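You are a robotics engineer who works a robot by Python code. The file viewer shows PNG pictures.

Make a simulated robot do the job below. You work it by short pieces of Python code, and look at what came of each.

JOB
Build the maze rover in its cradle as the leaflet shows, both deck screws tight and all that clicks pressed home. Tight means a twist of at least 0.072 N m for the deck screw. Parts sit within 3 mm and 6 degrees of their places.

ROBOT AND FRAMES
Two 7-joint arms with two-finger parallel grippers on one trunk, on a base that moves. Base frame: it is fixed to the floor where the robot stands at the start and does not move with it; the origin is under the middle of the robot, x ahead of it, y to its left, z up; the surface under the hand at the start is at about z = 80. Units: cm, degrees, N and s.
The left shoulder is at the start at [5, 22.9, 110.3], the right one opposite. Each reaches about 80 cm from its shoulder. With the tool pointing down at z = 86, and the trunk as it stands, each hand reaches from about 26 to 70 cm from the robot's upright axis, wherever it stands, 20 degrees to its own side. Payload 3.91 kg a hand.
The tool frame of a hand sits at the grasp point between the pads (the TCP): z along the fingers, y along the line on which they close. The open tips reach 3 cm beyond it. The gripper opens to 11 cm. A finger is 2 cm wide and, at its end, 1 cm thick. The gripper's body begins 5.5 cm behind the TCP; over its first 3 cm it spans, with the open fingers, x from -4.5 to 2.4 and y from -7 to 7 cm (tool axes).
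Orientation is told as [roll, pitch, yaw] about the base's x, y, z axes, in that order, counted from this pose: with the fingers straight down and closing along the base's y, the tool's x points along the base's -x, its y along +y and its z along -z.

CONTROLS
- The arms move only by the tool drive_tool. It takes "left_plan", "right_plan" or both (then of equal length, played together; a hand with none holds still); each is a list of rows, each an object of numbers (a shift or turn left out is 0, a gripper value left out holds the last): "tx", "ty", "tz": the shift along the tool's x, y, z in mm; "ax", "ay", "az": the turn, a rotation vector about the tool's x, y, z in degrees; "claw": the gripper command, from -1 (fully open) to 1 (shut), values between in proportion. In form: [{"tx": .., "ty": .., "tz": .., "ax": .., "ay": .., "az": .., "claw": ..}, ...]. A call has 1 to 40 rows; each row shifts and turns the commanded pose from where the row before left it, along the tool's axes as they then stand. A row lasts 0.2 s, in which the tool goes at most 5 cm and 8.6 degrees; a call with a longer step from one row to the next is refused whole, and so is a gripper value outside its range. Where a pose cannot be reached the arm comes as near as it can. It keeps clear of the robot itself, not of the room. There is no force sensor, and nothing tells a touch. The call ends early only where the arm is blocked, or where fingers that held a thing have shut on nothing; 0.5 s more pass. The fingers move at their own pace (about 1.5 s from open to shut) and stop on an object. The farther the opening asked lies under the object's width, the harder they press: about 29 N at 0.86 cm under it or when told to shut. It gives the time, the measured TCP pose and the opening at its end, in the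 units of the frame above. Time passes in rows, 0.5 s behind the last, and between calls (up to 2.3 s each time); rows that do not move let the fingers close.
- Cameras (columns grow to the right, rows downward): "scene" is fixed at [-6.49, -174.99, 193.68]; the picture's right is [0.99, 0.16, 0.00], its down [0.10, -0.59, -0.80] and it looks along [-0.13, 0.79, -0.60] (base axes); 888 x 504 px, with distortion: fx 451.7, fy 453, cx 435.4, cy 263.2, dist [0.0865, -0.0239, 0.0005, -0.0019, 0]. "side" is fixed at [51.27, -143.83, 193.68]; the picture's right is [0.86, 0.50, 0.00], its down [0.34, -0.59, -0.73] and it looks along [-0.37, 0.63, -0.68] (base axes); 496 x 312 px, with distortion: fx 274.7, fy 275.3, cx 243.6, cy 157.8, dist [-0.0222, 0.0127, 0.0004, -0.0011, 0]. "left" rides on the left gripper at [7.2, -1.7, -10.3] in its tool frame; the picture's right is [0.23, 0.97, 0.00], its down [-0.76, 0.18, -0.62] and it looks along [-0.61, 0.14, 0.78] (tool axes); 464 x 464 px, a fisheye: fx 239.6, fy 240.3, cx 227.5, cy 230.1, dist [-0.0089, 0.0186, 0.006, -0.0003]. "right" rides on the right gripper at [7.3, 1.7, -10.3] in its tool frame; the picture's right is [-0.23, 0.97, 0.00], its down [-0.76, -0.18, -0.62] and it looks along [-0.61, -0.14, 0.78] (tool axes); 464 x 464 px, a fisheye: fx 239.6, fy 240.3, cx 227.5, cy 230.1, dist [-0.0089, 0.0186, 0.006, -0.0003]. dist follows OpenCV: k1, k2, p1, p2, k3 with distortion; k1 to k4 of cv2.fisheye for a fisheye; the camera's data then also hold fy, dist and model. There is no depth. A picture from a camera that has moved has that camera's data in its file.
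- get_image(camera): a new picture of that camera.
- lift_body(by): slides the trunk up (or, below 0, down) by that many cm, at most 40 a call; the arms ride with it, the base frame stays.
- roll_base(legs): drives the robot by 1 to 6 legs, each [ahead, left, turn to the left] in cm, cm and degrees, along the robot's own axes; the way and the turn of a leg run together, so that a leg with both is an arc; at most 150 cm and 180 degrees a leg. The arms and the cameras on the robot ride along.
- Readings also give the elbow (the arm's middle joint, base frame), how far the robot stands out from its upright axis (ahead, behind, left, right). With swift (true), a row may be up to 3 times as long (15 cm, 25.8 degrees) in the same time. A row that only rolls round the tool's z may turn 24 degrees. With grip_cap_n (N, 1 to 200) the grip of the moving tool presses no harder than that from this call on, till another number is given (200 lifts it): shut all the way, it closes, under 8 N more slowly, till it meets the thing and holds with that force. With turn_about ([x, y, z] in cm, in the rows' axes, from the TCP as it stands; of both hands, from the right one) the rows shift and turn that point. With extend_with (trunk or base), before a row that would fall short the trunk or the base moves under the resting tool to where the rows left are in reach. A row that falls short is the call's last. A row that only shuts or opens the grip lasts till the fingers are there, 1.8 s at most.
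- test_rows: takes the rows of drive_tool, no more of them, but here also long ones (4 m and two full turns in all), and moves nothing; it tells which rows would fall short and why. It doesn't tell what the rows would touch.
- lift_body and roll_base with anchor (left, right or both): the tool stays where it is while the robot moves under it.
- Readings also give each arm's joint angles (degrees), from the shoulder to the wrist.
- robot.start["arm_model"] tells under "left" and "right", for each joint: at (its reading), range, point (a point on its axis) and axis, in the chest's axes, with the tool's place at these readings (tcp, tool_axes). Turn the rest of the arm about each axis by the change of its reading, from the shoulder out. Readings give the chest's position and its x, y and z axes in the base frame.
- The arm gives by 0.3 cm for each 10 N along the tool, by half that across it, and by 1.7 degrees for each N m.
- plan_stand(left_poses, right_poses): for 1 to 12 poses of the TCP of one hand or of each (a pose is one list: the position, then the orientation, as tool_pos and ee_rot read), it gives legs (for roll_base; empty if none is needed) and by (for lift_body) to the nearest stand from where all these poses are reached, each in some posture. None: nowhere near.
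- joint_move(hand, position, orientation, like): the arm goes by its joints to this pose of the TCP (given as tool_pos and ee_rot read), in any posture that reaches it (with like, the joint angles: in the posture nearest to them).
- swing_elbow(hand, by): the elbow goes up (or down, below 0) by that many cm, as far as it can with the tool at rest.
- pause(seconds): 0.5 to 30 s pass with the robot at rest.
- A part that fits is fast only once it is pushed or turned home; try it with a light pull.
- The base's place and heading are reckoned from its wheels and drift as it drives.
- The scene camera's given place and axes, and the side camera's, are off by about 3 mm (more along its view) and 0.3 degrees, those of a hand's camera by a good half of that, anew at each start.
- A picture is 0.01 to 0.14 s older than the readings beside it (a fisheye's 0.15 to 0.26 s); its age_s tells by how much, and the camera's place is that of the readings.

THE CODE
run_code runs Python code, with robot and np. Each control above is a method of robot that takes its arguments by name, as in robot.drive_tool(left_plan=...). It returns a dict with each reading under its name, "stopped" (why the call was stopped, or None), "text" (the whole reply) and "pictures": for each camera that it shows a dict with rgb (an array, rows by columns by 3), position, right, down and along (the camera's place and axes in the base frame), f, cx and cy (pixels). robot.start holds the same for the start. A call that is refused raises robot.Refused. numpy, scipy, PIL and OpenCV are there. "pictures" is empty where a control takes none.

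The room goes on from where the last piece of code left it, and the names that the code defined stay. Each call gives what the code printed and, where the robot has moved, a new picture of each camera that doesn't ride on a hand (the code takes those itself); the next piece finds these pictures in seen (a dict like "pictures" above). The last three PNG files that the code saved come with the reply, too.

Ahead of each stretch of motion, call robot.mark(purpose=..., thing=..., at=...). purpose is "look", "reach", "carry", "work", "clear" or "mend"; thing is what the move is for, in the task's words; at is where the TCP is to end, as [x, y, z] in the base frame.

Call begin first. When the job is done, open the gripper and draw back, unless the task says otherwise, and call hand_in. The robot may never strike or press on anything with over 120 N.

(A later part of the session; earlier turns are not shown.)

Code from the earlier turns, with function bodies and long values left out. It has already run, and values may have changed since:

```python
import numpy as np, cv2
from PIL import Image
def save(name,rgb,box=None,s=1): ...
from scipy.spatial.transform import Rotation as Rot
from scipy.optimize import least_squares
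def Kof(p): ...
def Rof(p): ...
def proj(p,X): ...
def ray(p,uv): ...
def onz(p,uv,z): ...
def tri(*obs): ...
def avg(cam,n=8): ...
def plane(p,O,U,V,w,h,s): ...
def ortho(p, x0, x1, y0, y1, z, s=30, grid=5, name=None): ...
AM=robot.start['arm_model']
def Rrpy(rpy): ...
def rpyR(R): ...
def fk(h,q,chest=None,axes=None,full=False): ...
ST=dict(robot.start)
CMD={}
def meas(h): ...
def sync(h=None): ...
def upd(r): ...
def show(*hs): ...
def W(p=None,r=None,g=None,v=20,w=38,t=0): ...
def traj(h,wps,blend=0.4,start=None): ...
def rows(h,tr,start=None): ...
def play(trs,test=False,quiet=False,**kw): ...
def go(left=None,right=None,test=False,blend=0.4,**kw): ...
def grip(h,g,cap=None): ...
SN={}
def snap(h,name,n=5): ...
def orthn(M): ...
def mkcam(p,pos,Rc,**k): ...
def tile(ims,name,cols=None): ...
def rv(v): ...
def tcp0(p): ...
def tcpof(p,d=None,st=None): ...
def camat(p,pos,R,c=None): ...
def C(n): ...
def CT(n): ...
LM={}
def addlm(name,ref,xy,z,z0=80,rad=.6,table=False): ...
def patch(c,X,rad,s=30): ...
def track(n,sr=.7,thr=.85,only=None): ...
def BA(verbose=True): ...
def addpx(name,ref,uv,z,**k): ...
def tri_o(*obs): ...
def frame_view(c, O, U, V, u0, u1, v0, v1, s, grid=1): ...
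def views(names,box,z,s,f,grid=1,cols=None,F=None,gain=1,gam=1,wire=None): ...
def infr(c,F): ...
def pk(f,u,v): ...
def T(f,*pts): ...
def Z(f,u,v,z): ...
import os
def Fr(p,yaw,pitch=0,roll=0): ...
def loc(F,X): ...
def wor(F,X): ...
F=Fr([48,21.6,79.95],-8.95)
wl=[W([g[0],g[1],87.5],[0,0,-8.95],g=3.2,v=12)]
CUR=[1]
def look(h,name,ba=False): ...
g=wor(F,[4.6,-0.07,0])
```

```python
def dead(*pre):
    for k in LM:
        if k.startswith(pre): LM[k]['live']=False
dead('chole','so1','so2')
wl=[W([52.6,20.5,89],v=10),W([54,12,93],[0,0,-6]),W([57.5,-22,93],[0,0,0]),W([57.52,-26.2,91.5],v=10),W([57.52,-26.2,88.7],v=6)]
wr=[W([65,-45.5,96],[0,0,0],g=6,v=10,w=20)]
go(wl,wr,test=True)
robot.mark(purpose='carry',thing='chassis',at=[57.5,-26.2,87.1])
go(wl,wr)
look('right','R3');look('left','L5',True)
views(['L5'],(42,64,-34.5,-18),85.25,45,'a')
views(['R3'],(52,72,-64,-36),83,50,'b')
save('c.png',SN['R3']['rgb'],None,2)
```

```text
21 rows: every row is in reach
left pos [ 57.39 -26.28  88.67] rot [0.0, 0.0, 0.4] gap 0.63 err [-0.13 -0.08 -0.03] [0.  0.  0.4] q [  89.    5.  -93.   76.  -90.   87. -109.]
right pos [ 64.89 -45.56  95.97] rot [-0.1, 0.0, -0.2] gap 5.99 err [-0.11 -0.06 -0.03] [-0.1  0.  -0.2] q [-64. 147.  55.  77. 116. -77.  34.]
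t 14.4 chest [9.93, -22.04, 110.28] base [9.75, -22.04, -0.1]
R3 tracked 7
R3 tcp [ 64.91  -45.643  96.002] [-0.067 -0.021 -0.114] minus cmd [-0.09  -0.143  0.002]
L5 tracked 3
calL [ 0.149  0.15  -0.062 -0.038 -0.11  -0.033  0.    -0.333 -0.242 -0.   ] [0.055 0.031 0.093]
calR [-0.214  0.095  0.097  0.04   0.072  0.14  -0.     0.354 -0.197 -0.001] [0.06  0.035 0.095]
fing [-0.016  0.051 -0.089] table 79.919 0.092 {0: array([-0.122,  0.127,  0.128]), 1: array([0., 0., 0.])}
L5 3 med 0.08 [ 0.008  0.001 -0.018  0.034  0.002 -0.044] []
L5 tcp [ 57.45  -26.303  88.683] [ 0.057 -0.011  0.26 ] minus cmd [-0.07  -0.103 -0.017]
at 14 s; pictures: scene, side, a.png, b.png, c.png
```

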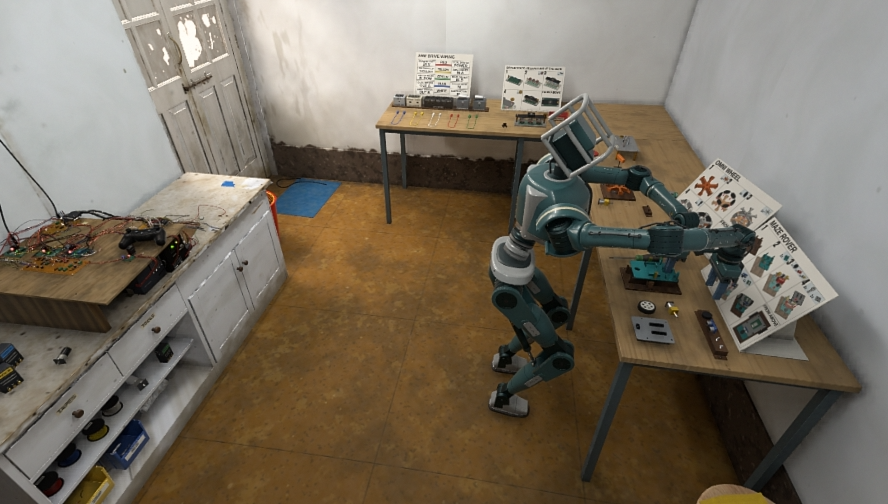

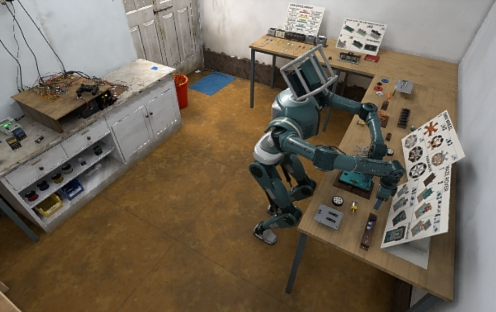

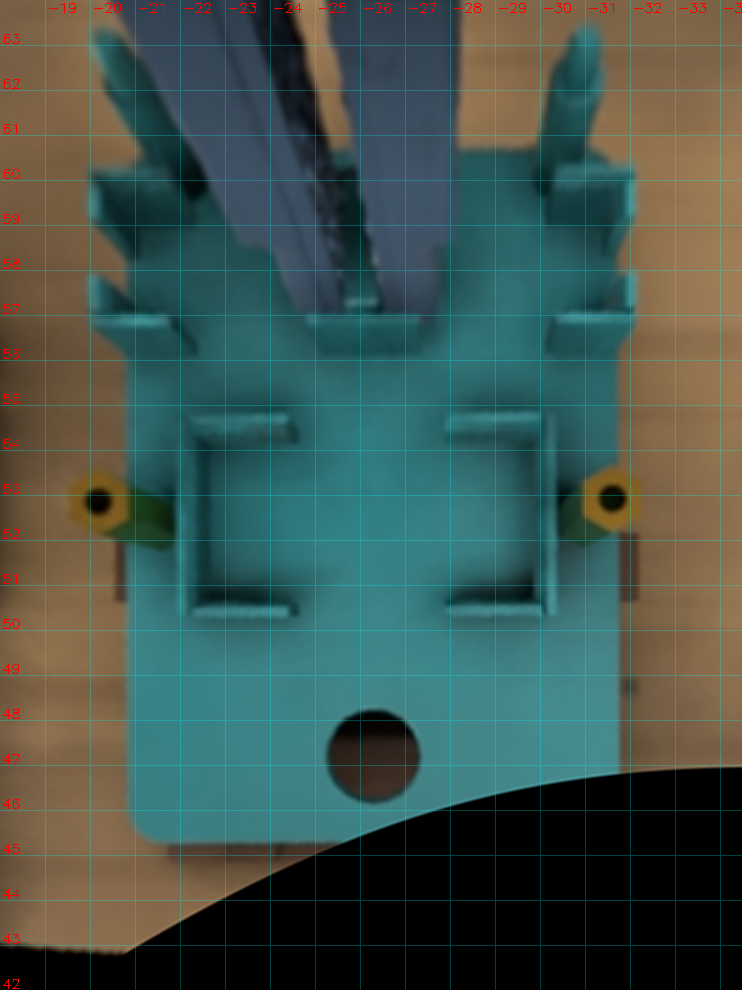

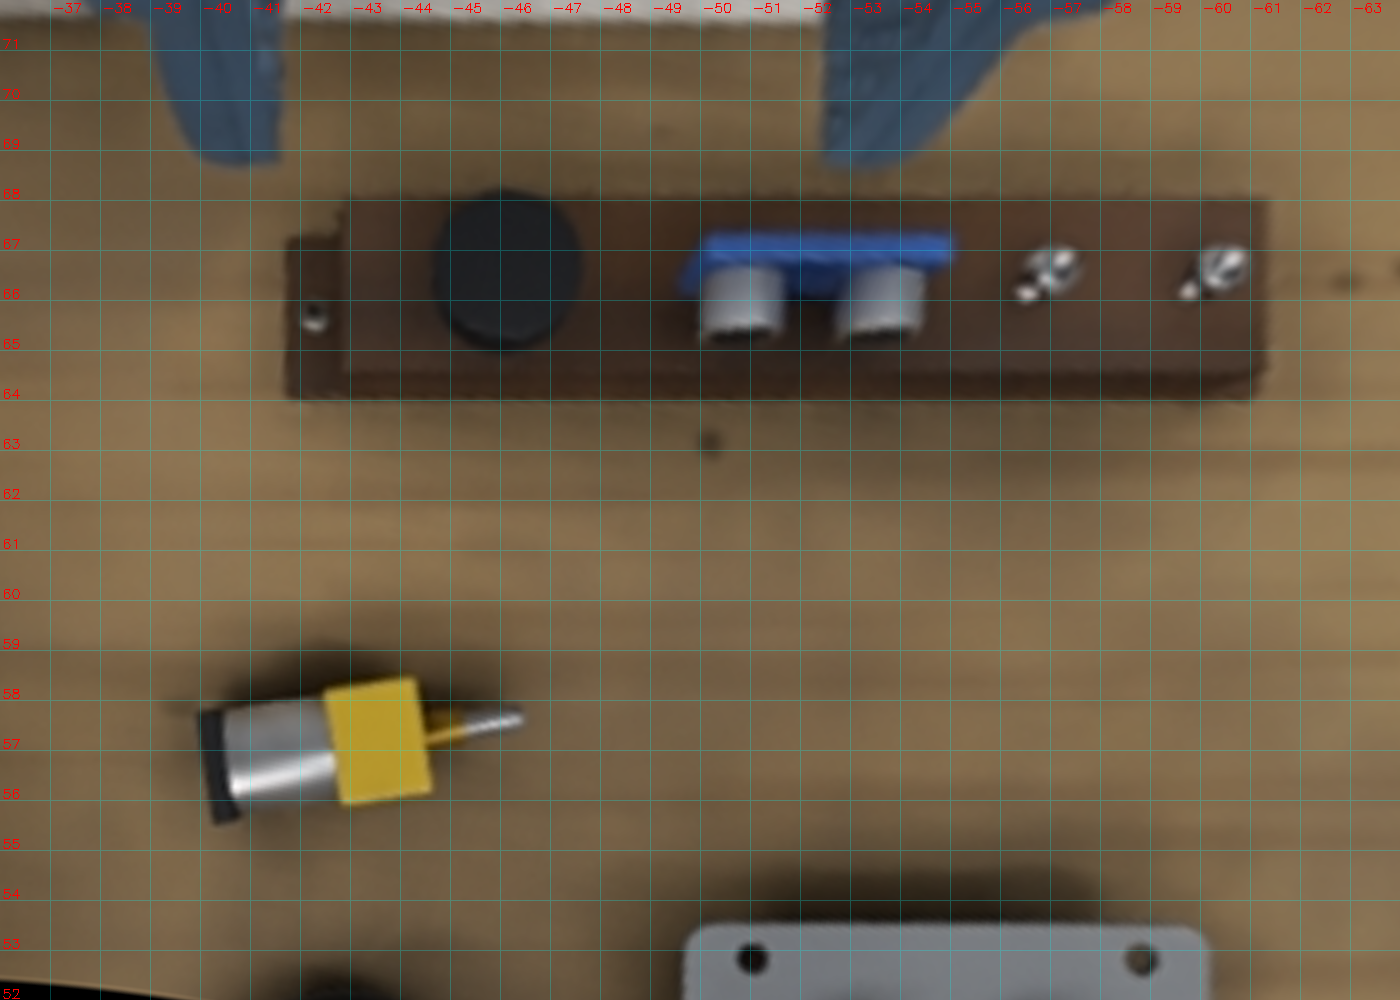

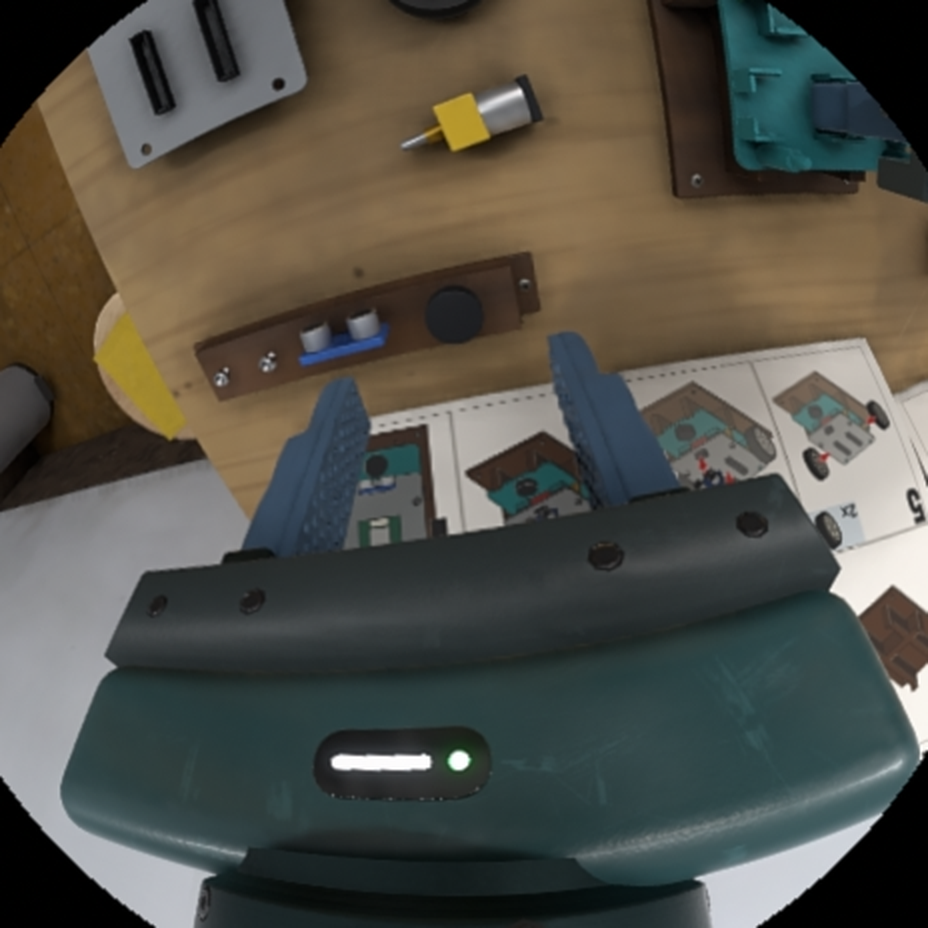

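```python
robot.mark(purpose='carry',thing='chassis',at=[57.42,-26.19,87.05])
go([W([57.42,-26.19,88.2],[0,0,-.2],v=3),W([57.42,-26.19,87.05],v=2)])
look('left','L6')
views(['L6'],(42,64,-34.5,-18),83.72,45,'a')
views(['R3','R1'],(63,70,-62,-42),83.3,70,'b',cols=1,gam=.6)
```

```text
left pos [ 57.47 -26.16  87.07] rot [0.0, 0.3, -0.2] gap 0.63 err [0.05 0.03 0.02] [ 0.001  0.3   -0.   ] q [  87.    4.  -94.   75.  -91.   85. -110.]
t 15.9 chest [9.91, -22.04, 110.29] base [9.75, -22.04, -0.1]
L6 tracked 4
L6 tcp [ 57.504 -26.21   87.056] [ 0.018  0.228 -0.27 ] minus cmd [ 0.084 -0.02   0.006]
at 16 s; pictures: scene, side, a.png, b.png
```

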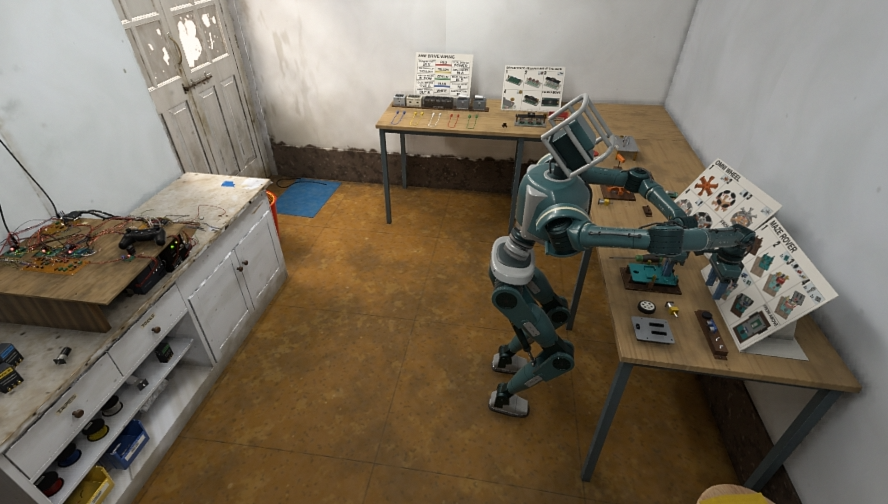

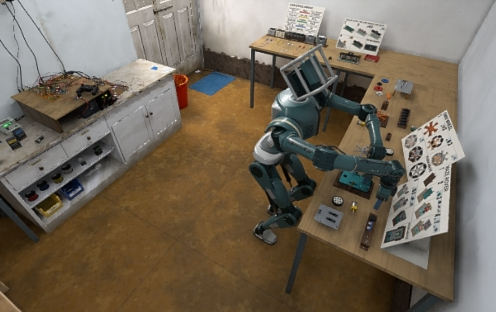

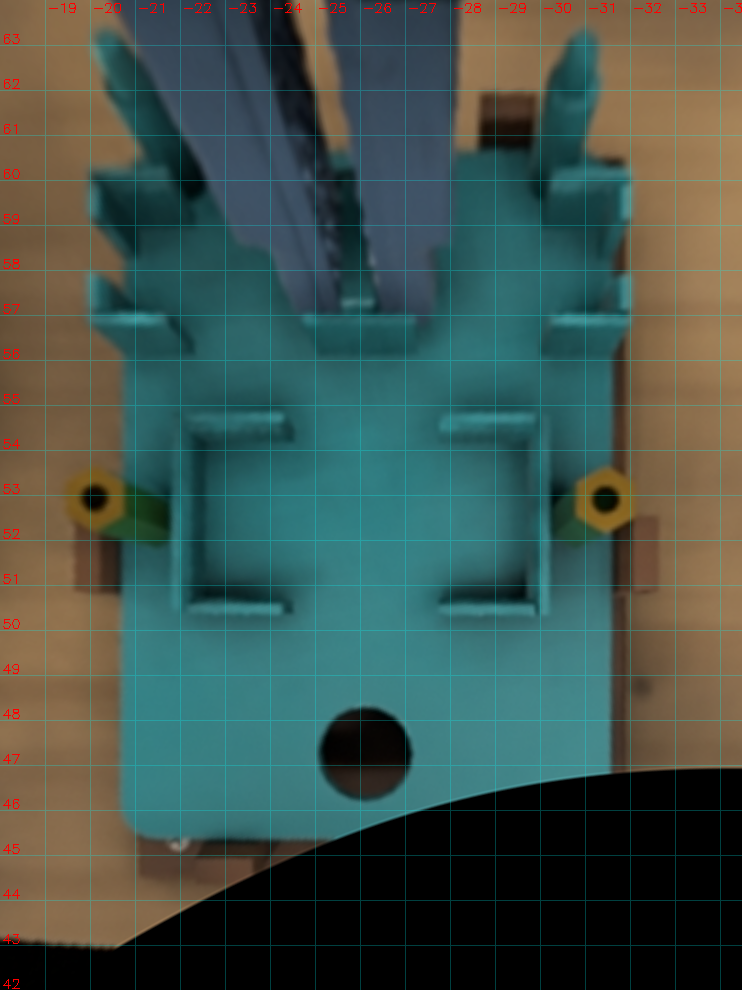

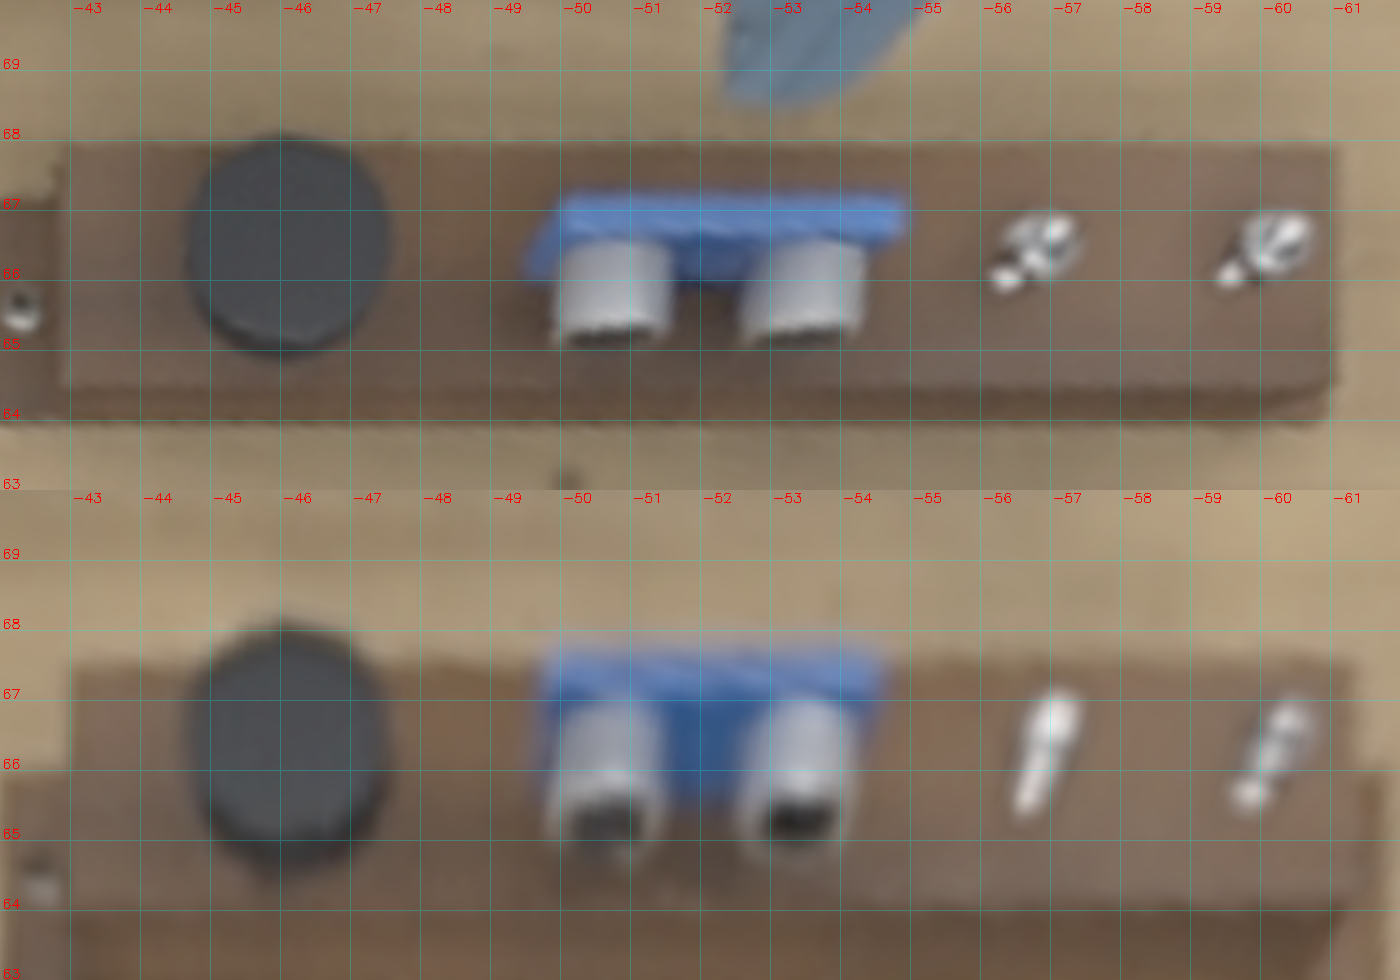

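```python
print('rack top near L',T('b',(62,386),(72,908)),'far R',T('b',(1338,148),(1357,660)),'near R',T('b',(1338,383),(1345,905)))
print('cap far',T('b',(288,133),(288,622)))
print('sens top L',T('b',(558,214),(538,672)),'R',T('b',(908,214),(886,672)))
print('screw1',T('b',(1043,243),(1052,722)),'screw2',T('b',(1277,241),(1282,724)),'bases',Z('b',1007,277,82.4),Z('b',1228,274,82.4))
c=CT('L3');im=plane(c,[-.95,4.5,3],[0,-1,0],[0,0,-1],9,6.5,80).copy()
for i in range(19): cv2.line(im,(i*40,0),(i*40,520),(0,255,255) if i%2 else (0,120,120),1)
for i in range(7): cv2.line(im,(0,i*80),(720,i*80),(0,255,255),1)
Image.fromarray(im).save('a.png')
views(['L1','L2','R1','L3'],(61,70,-12.5,-2.5),82.4,38,'c')
go(right=[W([66.5,-46.1,85.5],[0,0,60]),W([66.5,-46.1,92]),W([47.3,-26.2,92],[0,0,20]),W([47.3,-26.2,86.5]),W([47.3,-26.2,92]),W([57,-43,90],[0,0,99]),W([57,-43,83.5]),W([57,-43,92]),W([57.5,-29,92],[0,0,90]),W([57.5,-29,87])],test=True)
go(right=[W([66.5,-46.1,85.5],[0,0,-60]),W([66.5,-46.1,92]),W([47.3,-26.2,92],[0,0,-20]),W([47.3,-26.2,86.5]),W([47.3,-26.2,92]),W([57,-43,90],[0,0,-81]),W([57,-43,83.5]),W([57,-43,92]),W([57.5,-29,92],[0,0,-90]),W([57.5,-29,87])],test=True)
go(left=[W([57.4,-26.2,93]),W([65.5,-7.5,92],[0,0,79]),W([65.5,-7.5,83.5]),W([65.5,-7.5,92]),W([52.4,-26.2,93],[0,0,90]),W([52.4,-26.2,87]),W([52.4,-26.2,93]),W([44,32,92],[0,0,-9]),W([44,32,83.5])],test=True)
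```

```text
rack top near L (array([ 64.818, -42.846,  82.17 ]), array([0.1, 0. ])) far R (array([ 68.271, -61.773,  82.437]), array([0., 0.])) near R (array([ 64.723, -61.657,  82.471]), array([0.6, 0.4]))
cap far (array([ 68.088, -46.114,  83.33 ]), array([0., 0.]))
sens top L (array([ 66.454, -49.629,  84.487]), array([0.3, 0.1])) R (array([ 66.475, -54.4  ,  84.45 ]), array([0.1, 0.1]))
screw1 (array([ 66.549, -56.933,  83.384]), array([0.7, 0.5])) screw2 (array([ 66.566, -60.248,  83.361]), array([0.4, 0.2])) bases [ 66.367 -56.879  82.4  ] [ 66.412 -60.161  82.4  ]
41 rows: right hand would fall short: row 2, 3, 4, 5, 6, 7, 8, 9, 10, 11, 12, 13, 19, 20, 21 (row 2: joint 1, 2 at its end (1 is at the shoulder); short by 0.6 cm and 3.0 degrees; the last pose is in reach with the trunk moved by -25.0 cm; with extend_with the robot looks for a place from which the rows are in reach)
39 rows: right hand would fall short: row 3, 4, 5, 6, 7, 8 (row 3: joint 1, 2 at its end (1 is at the shoulder); short by 0.6 cm and 3.0 degrees; the last pose is in reach with the trunk moved by -25.0 cm; with extend_with the robot looks for a place from which the rows are in reach)
45 rows: left hand would fall short: row 22, 23 (row 22: joint 7 at its end (1 is at the shoulder); short by 5.7 cm and 6.0 degrees; another posture of the arm reaches the last pose; with extend_with the robot looks for a place from which the rows are in reach)
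at 16 s; pictures: scene, side, a.png, c.png
```

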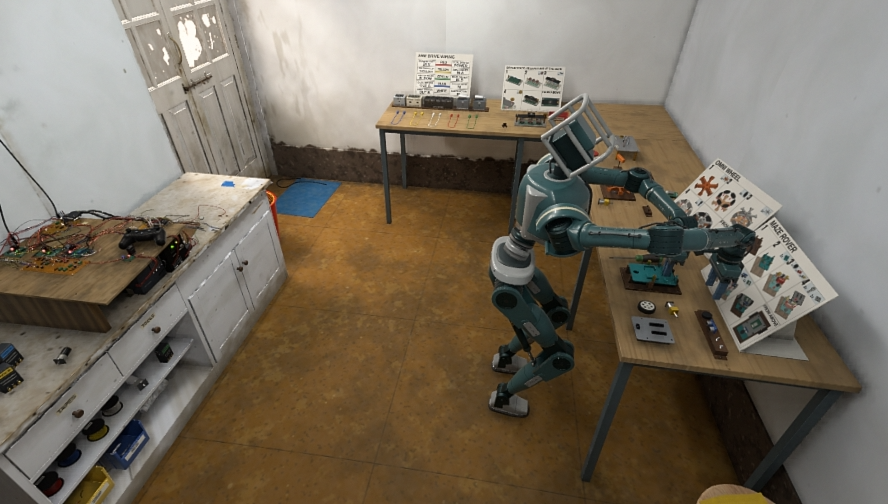

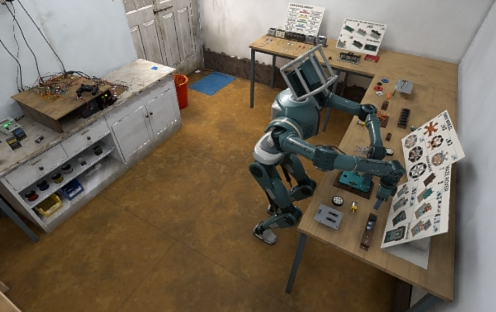

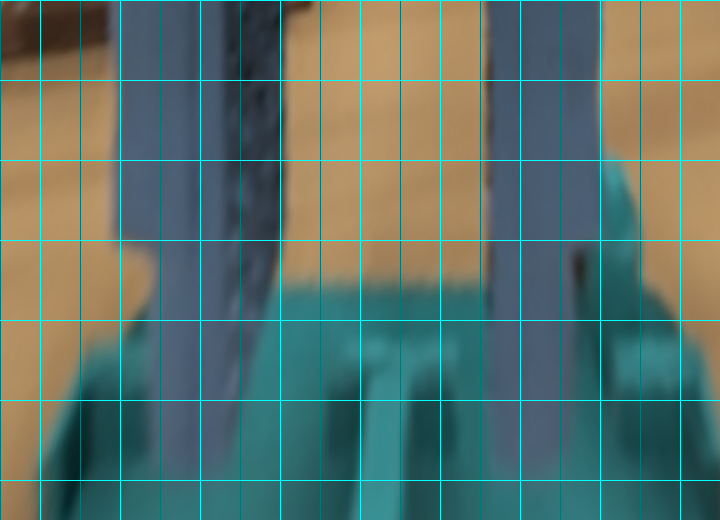

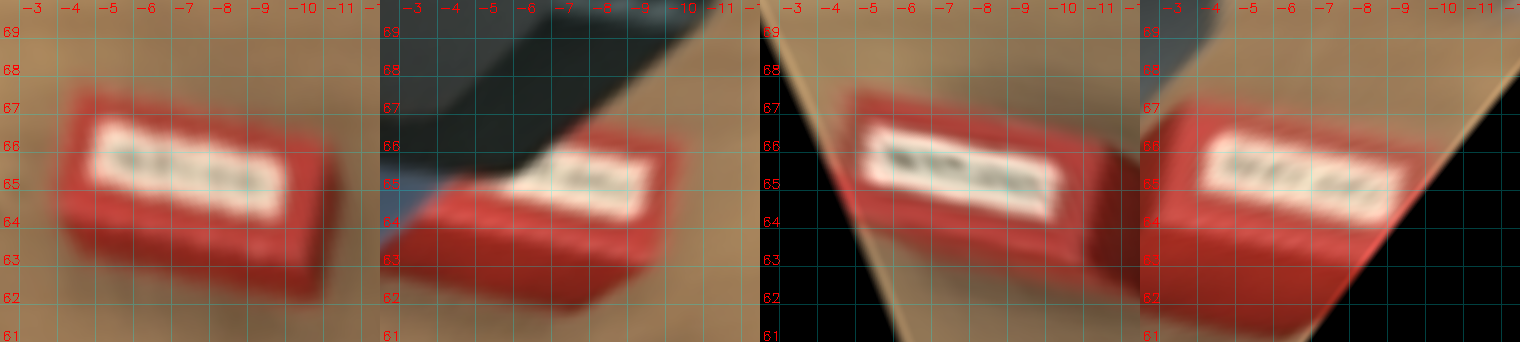

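```python
def ik(h,p,R,q0,chest=None,wq=1e-3):
    ch=np.array(ST['chest position']) if chest is None else np.array(chest,float)
    R=Rrpy(R) if np.shape(R)==(3,) else R
    rg=np.array(AM[h]['range']);q0=np.clip(np.array(q0,float),rg[:,0]+.1,rg[:,1]-.1)
    def f(q):
        a,b=fk(h,q,ch);return np.r_[a-p,Rot.from_matrix(b@R.T).as_rotvec(degrees=True)*.3,(q-q0)*wq]
    s=least_squares(f,q0,bounds=(rg[:,0],rg[:,1]));return s.x,np.linalg.norm(s.fun[:6]),fk(h,s.x,ch,full=True)[2][3]
robot.mark(purpose='clear',thing='chassis',at=[57.4,-26.2,92])
grip('left',2.4)
robot.mark(purpose='reach',thing='battery',at=[65.1,-7.6,84.2])
go([W([57.42,-26.19,92],v=10),W([65.1,-7.6,92],[0,0,70],g=5.2),W([65.1,-7.6,89],[0,0,78.5],v=8)])
look('left','L7')
q,e,el=ik('right',[66.5,-46.1,93],[0,0,0],[95,35,-100,70,90,-85,35]);print(q,e,el)
robot.mark(purpose='reach',thing='caster',at=[66.5,-46.1,85.5])
try:
    r=robot.joint_move(hand='right',position=[66.5,-46.1,94],orientation=[0,0,0],like=[float(a) for a in q]);upd(r);print(r['text'])
    CMD['right']=(np.array([66.5,-46.1,94]),Rrpy([0,0,0]))
except robot.Refused as e: print('refused',e)
views(['L7','L1'],(61,70,-12.5,-2.5),82.7,70,'a')
save('b.png',SN['L7']['rgb'],None,2)
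```

```text
left pos [ 57.44 -26.22  87.04] rot [0.0, 0.3, -0.2] gap 2.38 err [ 0.02 -0.03 -0.01] [ 0.001  0.3   -0.   ] q [  87.    4.  -94.   75.  -91.   85. -110.]
t 16.5 chest [9.92, -22.04, 110.28] base [9.75, -22.04, -0.1]
left pos [64.93 -7.6  88.89] rot [0.0, 0.4, 78.7] gap 5.26 err [-0.17  0.   -0.11] [-0.392  0.079  0.2  ] q [ 89.  27. -92.  74. -90.  87. -54.]
t 20.2 chest [9.92, -22.04, 110.29] base [9.75, -22.04, -0.1]
L7 tracked 8
L7 tcp [65.002 -7.632 88.971] [ 0.071  0.319 78.63 ] minus cmd [-0.098 -0.032 -0.029]
[ 96.102  36.575 -97.233  72.309  95.752 -88.085  35.318] 1.8456337273948378e-05 [ 40.883 -61.818 112.802]
t: 26.6
left_tool_pos: [64.94, -7.61, 88.91]
left_ee_rot: [0.1, 0.3, 78.6]
left_finger_gap: 5.26
left_joint angles: [89.9, 26.8, -94.2, 74.1, -88.6, 85.8, -54.1]
left_elbow: [43.08, 13.09, 110.14]
right_tool_pos: [66.48, -46.17, 93.99]
right_ee_rot: [0.1, 0.0, -0.2]
right_finger_gap: 5.99
right_joint angles: [98.1, 36.2, -99.0, 71.4, 97.7, -88.3, 34.8]
right_elbow: [40.63, -61.59, 113.48]
trunk travel left (down, up): [-32.3, 18.0]
robot x, y, heading: [9.75, -22.04, -0.1]
stands out: [61.5, 29.5, 41.6, 46.2]
chest position: [9.92, -22.04, 110.3]
chest axes: [[1.0, 0.0001, 0.0], [-0.0001, 1.0, 0.0], [0.0, 0.0, 1.0]]
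at 27 s; pictures: scene, side, a.png, b.png
```

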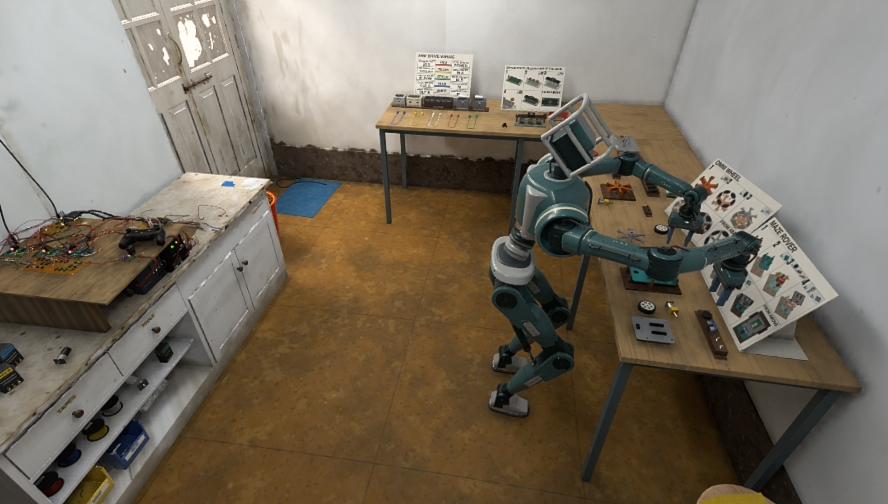

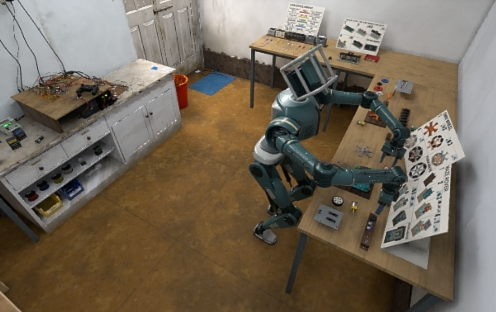

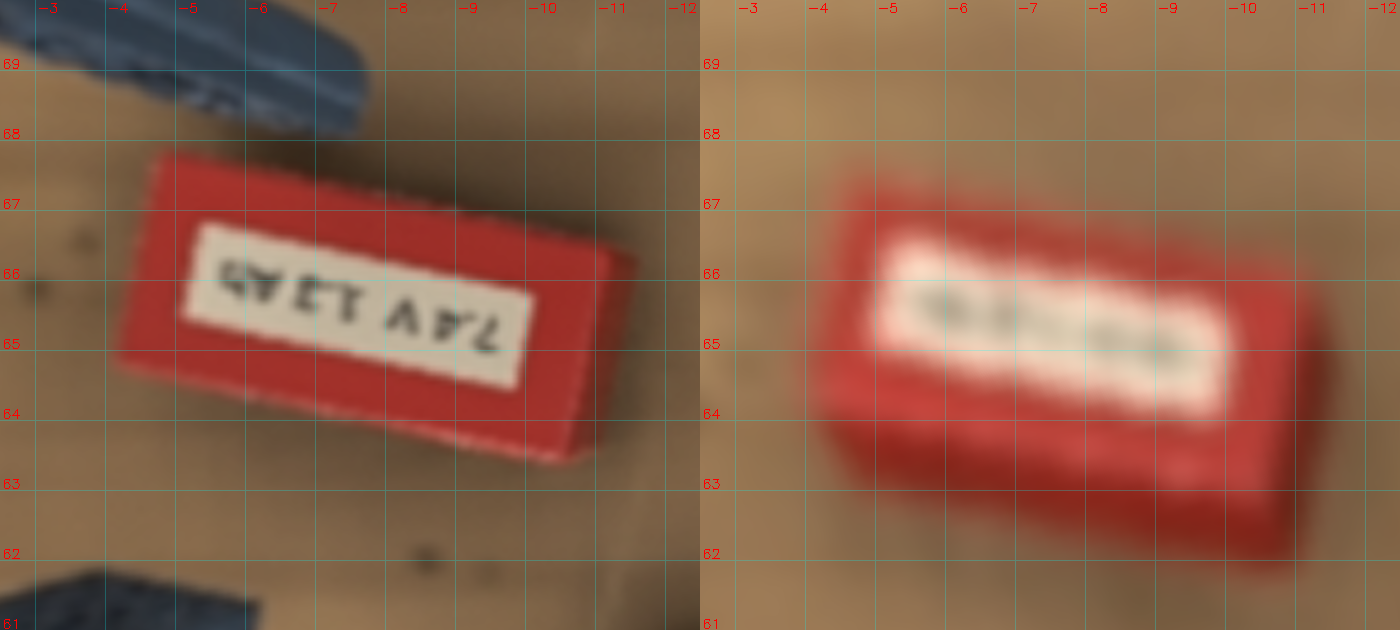

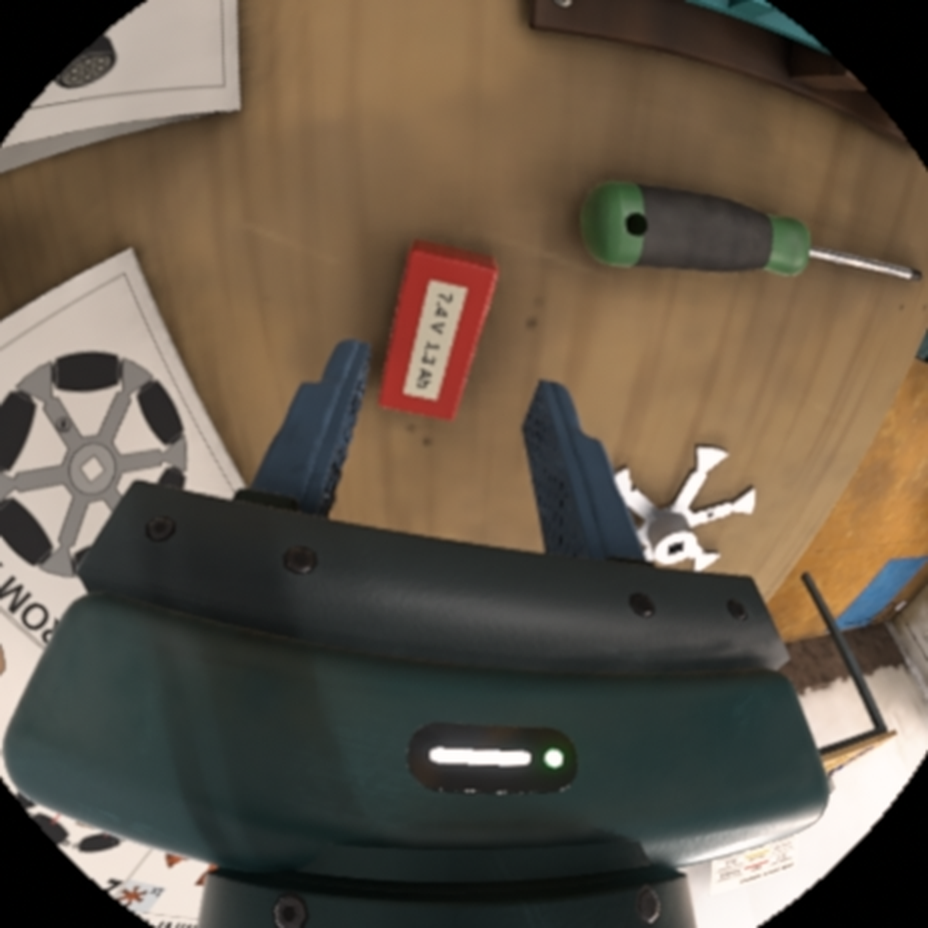

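```python
LM.pop('bat')
addpx('t20','L7',(427/2,442/2),79.92,table=True,rad=.5)
addlm('t21','R3',(66.35,-62.9),79.92,83,table=True,rad=.5)
look('right','R4',True)
print(T('a',(202,222),(890,230)),T('a',(535,295),(1235,307)),T('a',(516,391),(1215,420)),T('a',(181,318),(868,340)))
print(T('a',(358,306),(1052,325)))
views(['R4'],(63,70,-62,-42),83.3,70,'b',cols=1,gam=.6)
O=np.array([88.2,-16,107.6]);B=np.array([72.6,-16,80.4]);V=(B-O)/np.linalg.norm(B-O)
Image.fromarray(plane(SN['R2'],O+V*4+[0,-22,0],[0,-1,0],V,20,13,75)).save('c.png')
```

```text
R4 tracked 7
calL [ 0.183  0.141 -0.064 -0.003 -0.115 -0.004  0.001 -0.306 -0.235 -0.001] [0.046 0.026 0.087]
calR [-0.192  0.119  0.109  0.061  0.097  0.152  0.     0.505 -0.285 -0.002] [0.055 0.034 0.091]
fing [-0.013  0.065 -0.054] table 79.939 0.084 {0: array([-0.121,  0.098,  0.174]), 1: array([0., 0., 0.])}
R4 7 med 0.07 [-0.053 -0.009 -0.017 -0.054  0.041 -0.007] []
R4 tcp [ 66.495 -46.213  93.969] [ 0.05   0.152 -0.134] minus cmd [-0.005 -0.113 -0.031]
(array([66.871, -5.176, 82.452]), array([0.7, 0.3])) (array([ 65.795, -10.076,  82.46 ]), array([0.1, 0. ])) (array([64.391, -9.703, 82.148]), array([0.1, 0. ])) (array([65.477, -4.747, 82.212]), array([0.5, 0.1]))
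(array([65.644, -7.416, 82.302]), array([0.2, 0.1]))
at 27 s; pictures: b.png, c.png
```

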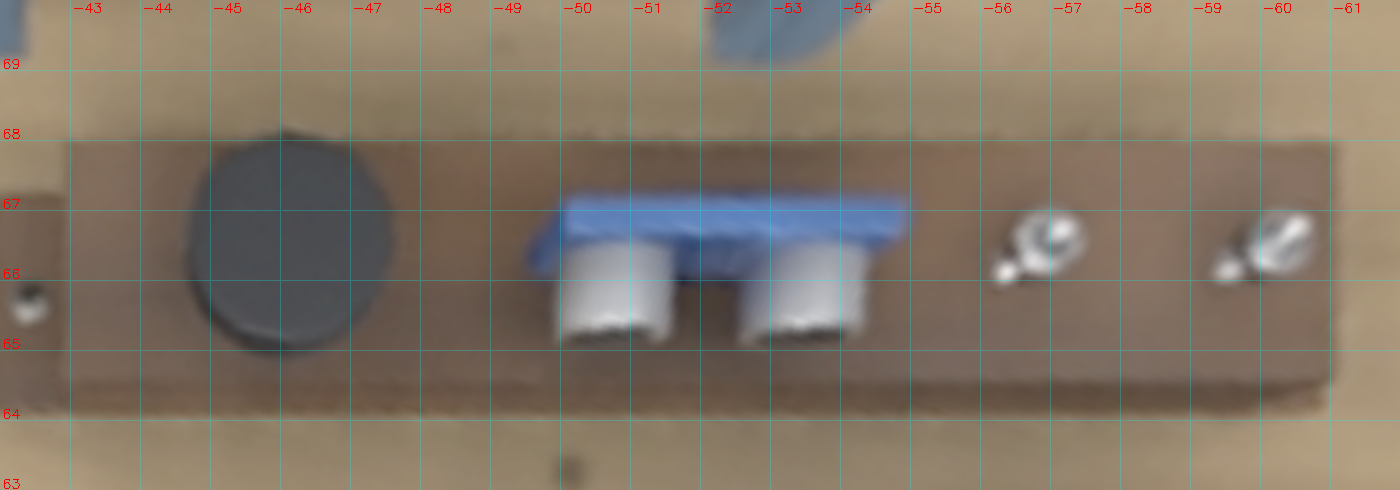

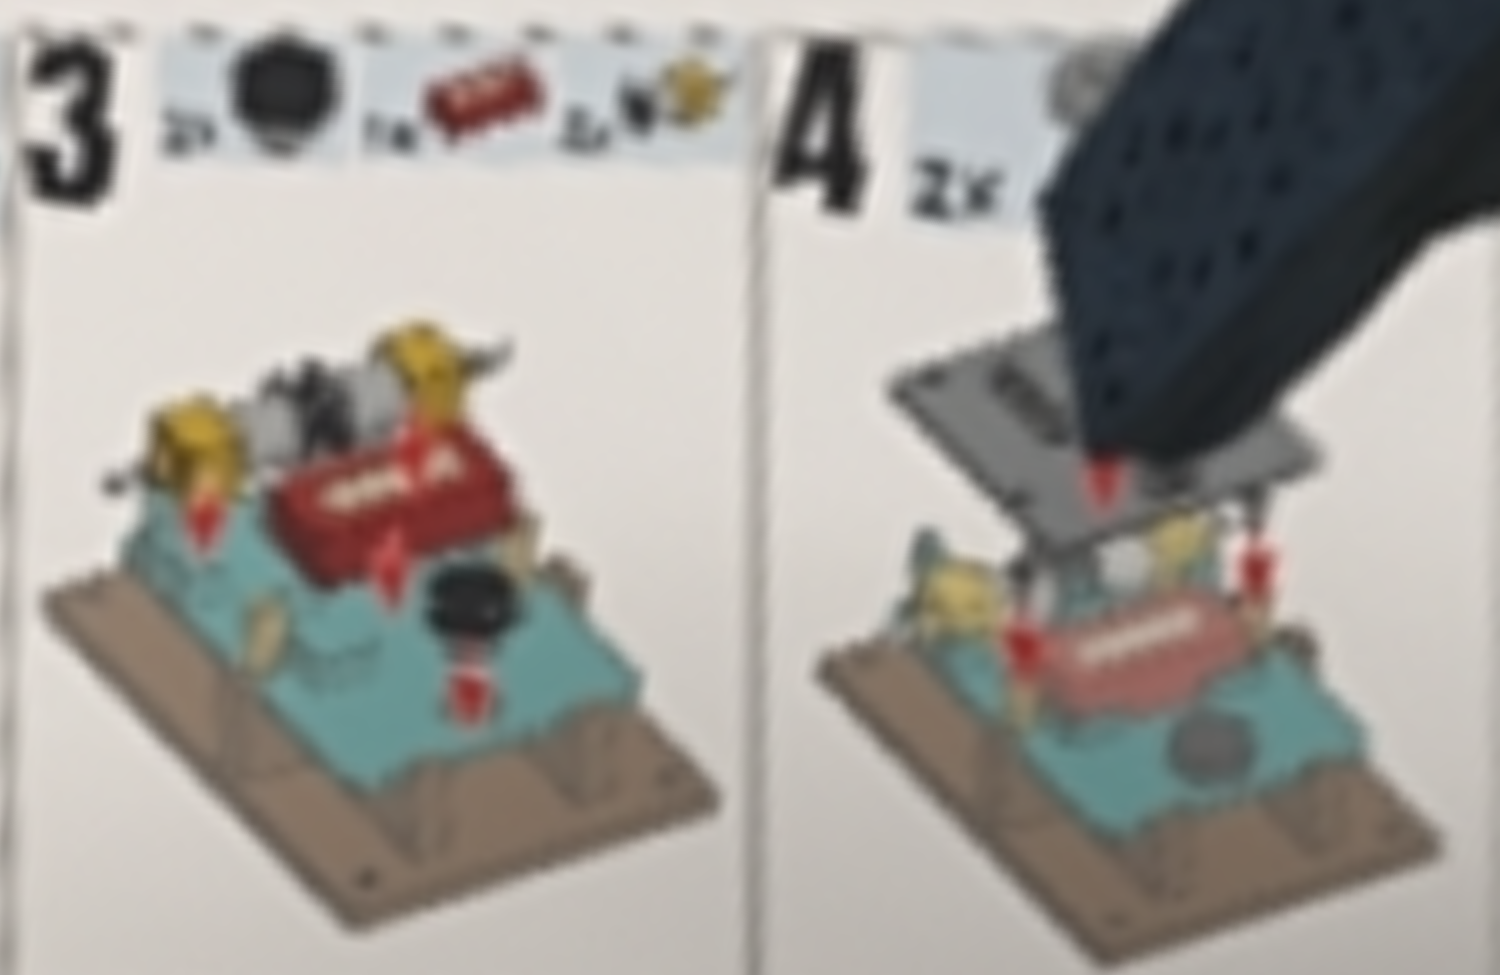

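```python
robot.mark(purpose='reach',thing='caster',at=[66.57,-46.05,85.55])
go(right=[W([66.57,-46.03,88.5],g=3.8,v=10),W([66.57,-46.03,85.55],v=5)])
grip('right',0)
look('right','R5')
views(['R5'],(63,70,-62,-42),83.3,70,'a',cols=1,gam=.6)
robot.mark(purpose='carry',thing='caster',at=[47.28,-26.15,86.8])
go(right=[W([66.57,-46.03,89.5],v=6),W([63,-43,93]),W([48,-27.5,93]),W([47.28,-26.1,90],v=8)])
look('right','R6')
views(['R6'],(40,62,-34.5,-18),83.72,45,'b')
save('c.png',SN['R6']['rgb'],None,2)
```

```text
right pos [ 66.53 -45.92  85.44] rot [0.1, 0.1, -0.1] gap 3.85 err [-0.04  0.11 -0.11] [ 0.1  0.1 -0.1] q [  91.   35. -102.   70.   95.  -79.   35.]
t 28.4 chest [9.89, -21.97, 110.16] base [9.75, -22.04, -0.1]
right pos [ 66.52 -45.94  85.44] rot [0.1, 0.1, -0.1] gap 2.85 err [-0.05  0.09 -0.11] [ 0.1  0.1 -0.1] q [  91.   35. -102.   70.   95.  -79.   35.]
t 29.0 chest [9.89, -21.97, 110.16] base [9.75, -22.04, -0.1]
R5 tracked 4
R5 tcp [ 66.581 -46.     85.516] [ 0.099  0.202 -0.067] minus cmd [ 0.011  0.03  -0.034]
right pos [ 47.28 -26.11  90.13] rot [0.1, 0.1, -0.1] gap 2.85 err [ 0.   -0.01  0.13] [ 0.1  0.1 -0.1] q [  97.   24. -100.  112.   94.  -81.   87.]
t 32.5 chest [9.79, -22.02, 110.28] base [9.75, -22.04, -0.1]
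R6 tracked 13
R6 tcp [ 47.323 -26.16   90.053] [ 0.057  0.177 -0.077] minus cmd [ 0.043 -0.06   0.053]
at 32 s; pictures: scene, side, a.png, b.png, c.png
```

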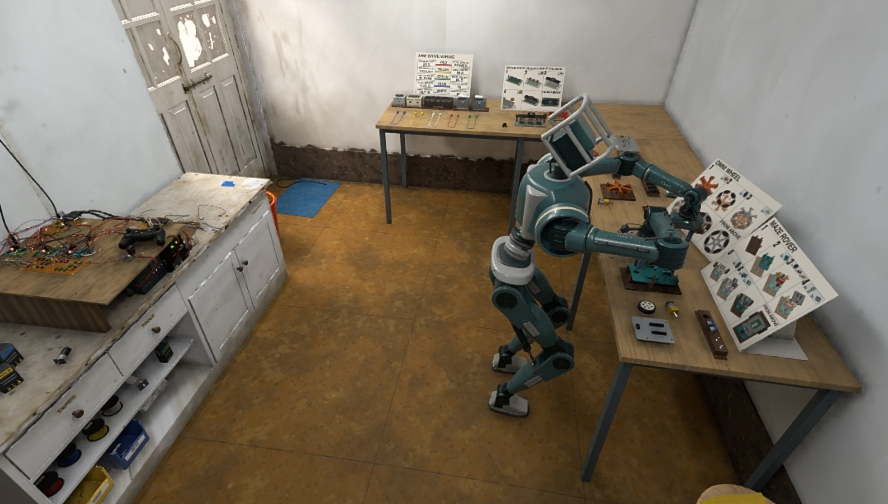

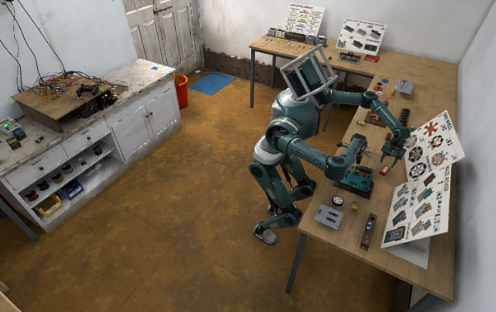

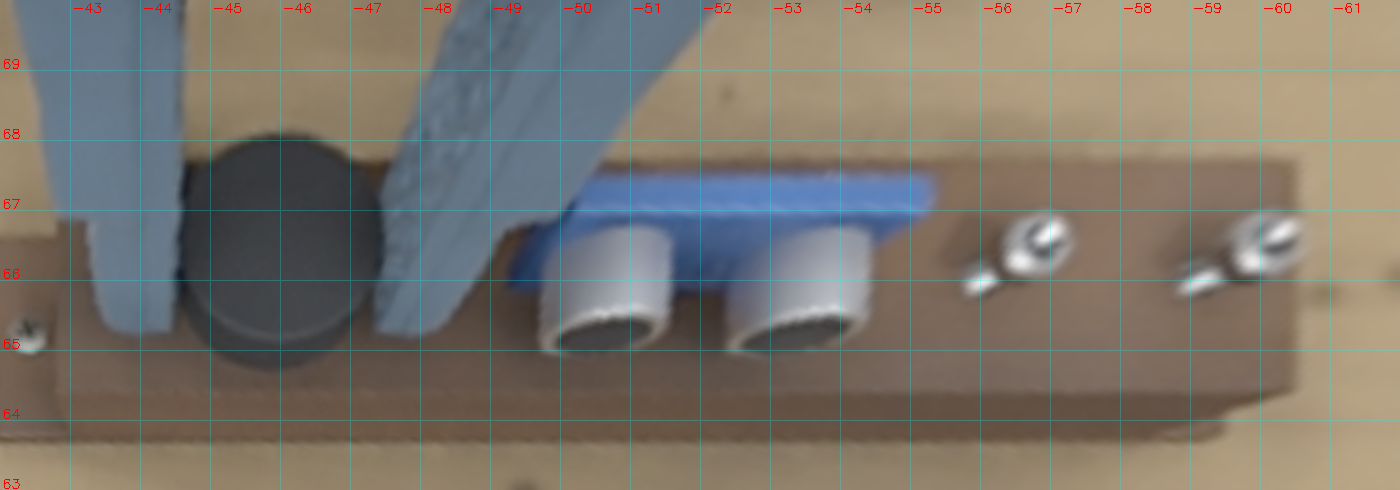

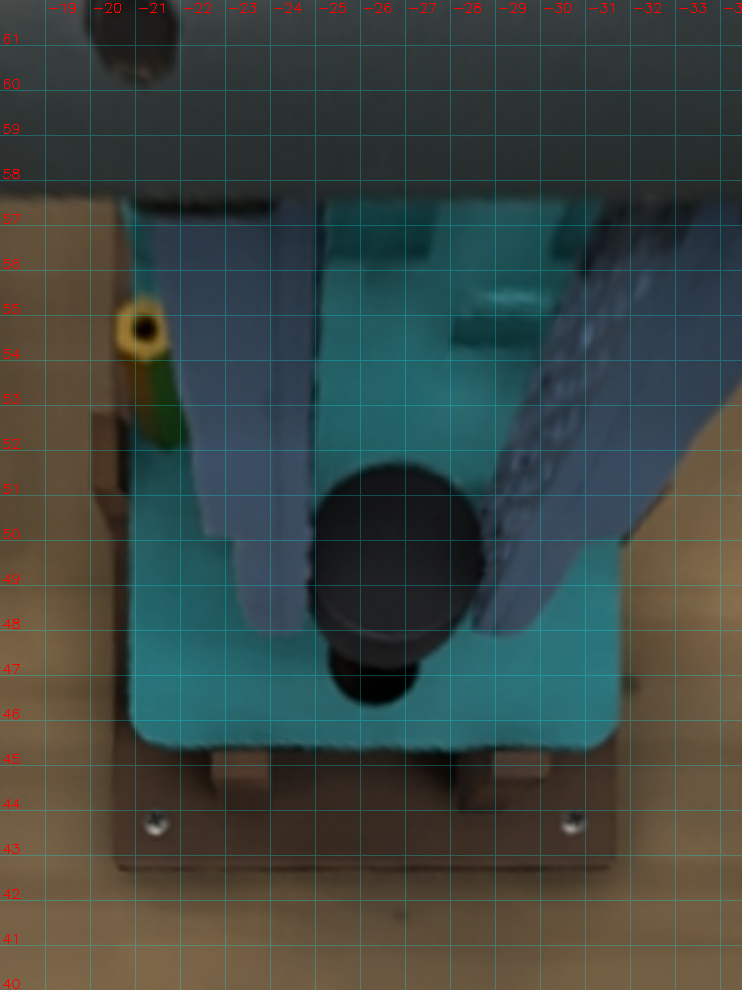

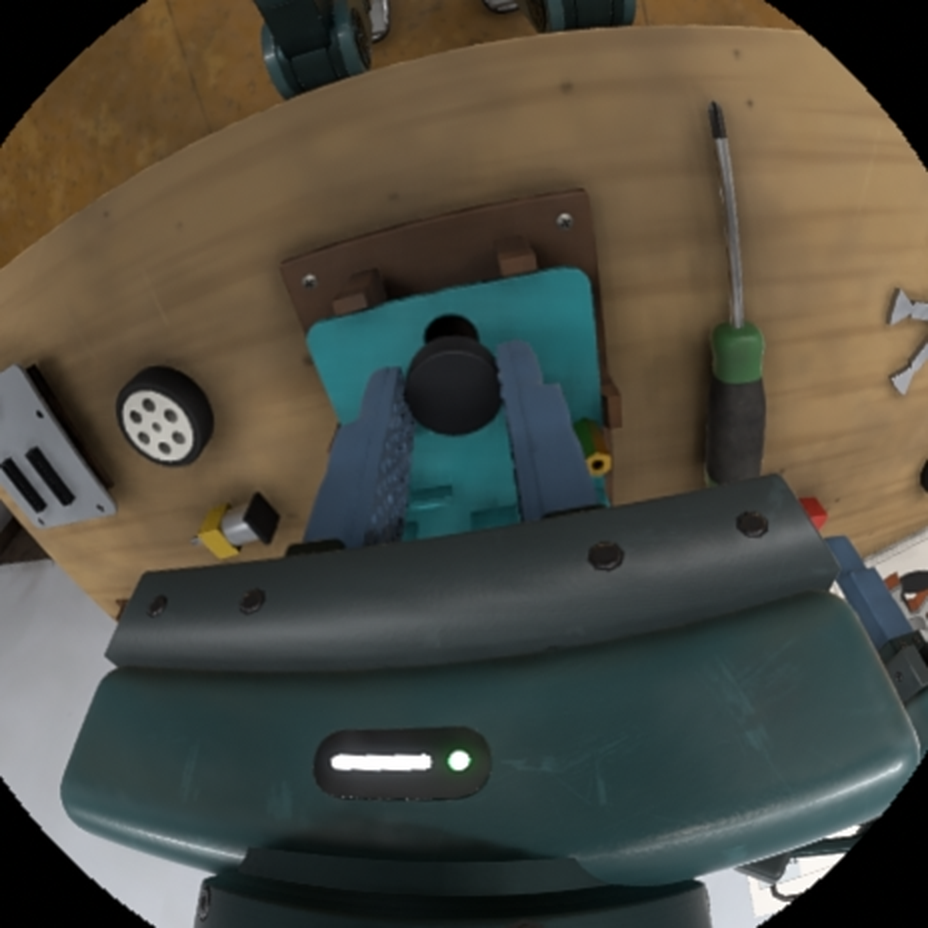

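```python
robot.mark(purpose='work',thing='caster',at=[47.28,-26.2,86.8])
go(right=[W([47.28,-26.19,89.2],v=3),W([47.28,-26.19,86.85],v=2.5)])
look('right','R7')
go(right=[W([47.28,-26.19,86.2],v=1)])
look('right','R8',True);print(tcpof('R6')[0],tcpof('R7')[0])
views(['R7','R8'],(41,56,-34,-18.5),83.72,48,'a',gam=.7)
```

```text
right pos [ 47.12 -26.21  87.  ] rot [0.1, 0.1, -0.1] gap 2.85 err [-0.16 -0.02  0.15] [ 0.1  0.1 -0.1] q [  95.   23. -103.  111.   90.  -78.   87.]
t 34.7 chest [9.75, -22.04, 110.23] base [9.75, -22.04, -0.1]
R7 tracked 11
R7 tcp [ 47.266 -26.229  87.001] [ 0.106  0.197 -0.061] minus cmd [-0.014 -0.039  0.151]
right pos [ 47.11 -26.21  86.99] rot [0.2, -0.1, -0.1] gap 2.85 err [-0.17 -0.02  0.79] [ 0.2 -0.1 -0.1] q [  95.   24. -103.  111.   90.  -78.   87.]
t 36.0 chest [9.65, -22.1, 110.23] base [9.75, -22.04, -0.1]
R8 tracked 11
calL [ 0.195  0.134 -0.107 -0.019 -0.157  0.006  0.001 -0.177 -0.175 -0.   ] [0.045 0.026 0.083]
calR [-0.18   0.075  0.069 -0.027  0.016  0.201  0.001  0.108 -0.356 -0.001] [0.049 0.027 0.083]
fing [-0.012  0.072 -0.058] table 79.963 0.078 {0: array([-0.116,  0.077,  0.13 ]), 1: array([0., 0., 0.])}
R8 11 med 0.10 [ 0.05   0.042 -0.021 -0.023 -0.001  0.032] [('cc0', 2.3)]
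R8 tcp [ 47.276 -26.215  86.998] [ 0.199  0.03  -0.002] minus cmd [-0.004 -0.025  0.798]
[ 47.304 -26.091  90.021] [ 47.286 -26.207  87.004]
at 36 s; pictures: scene, side, a.png
```

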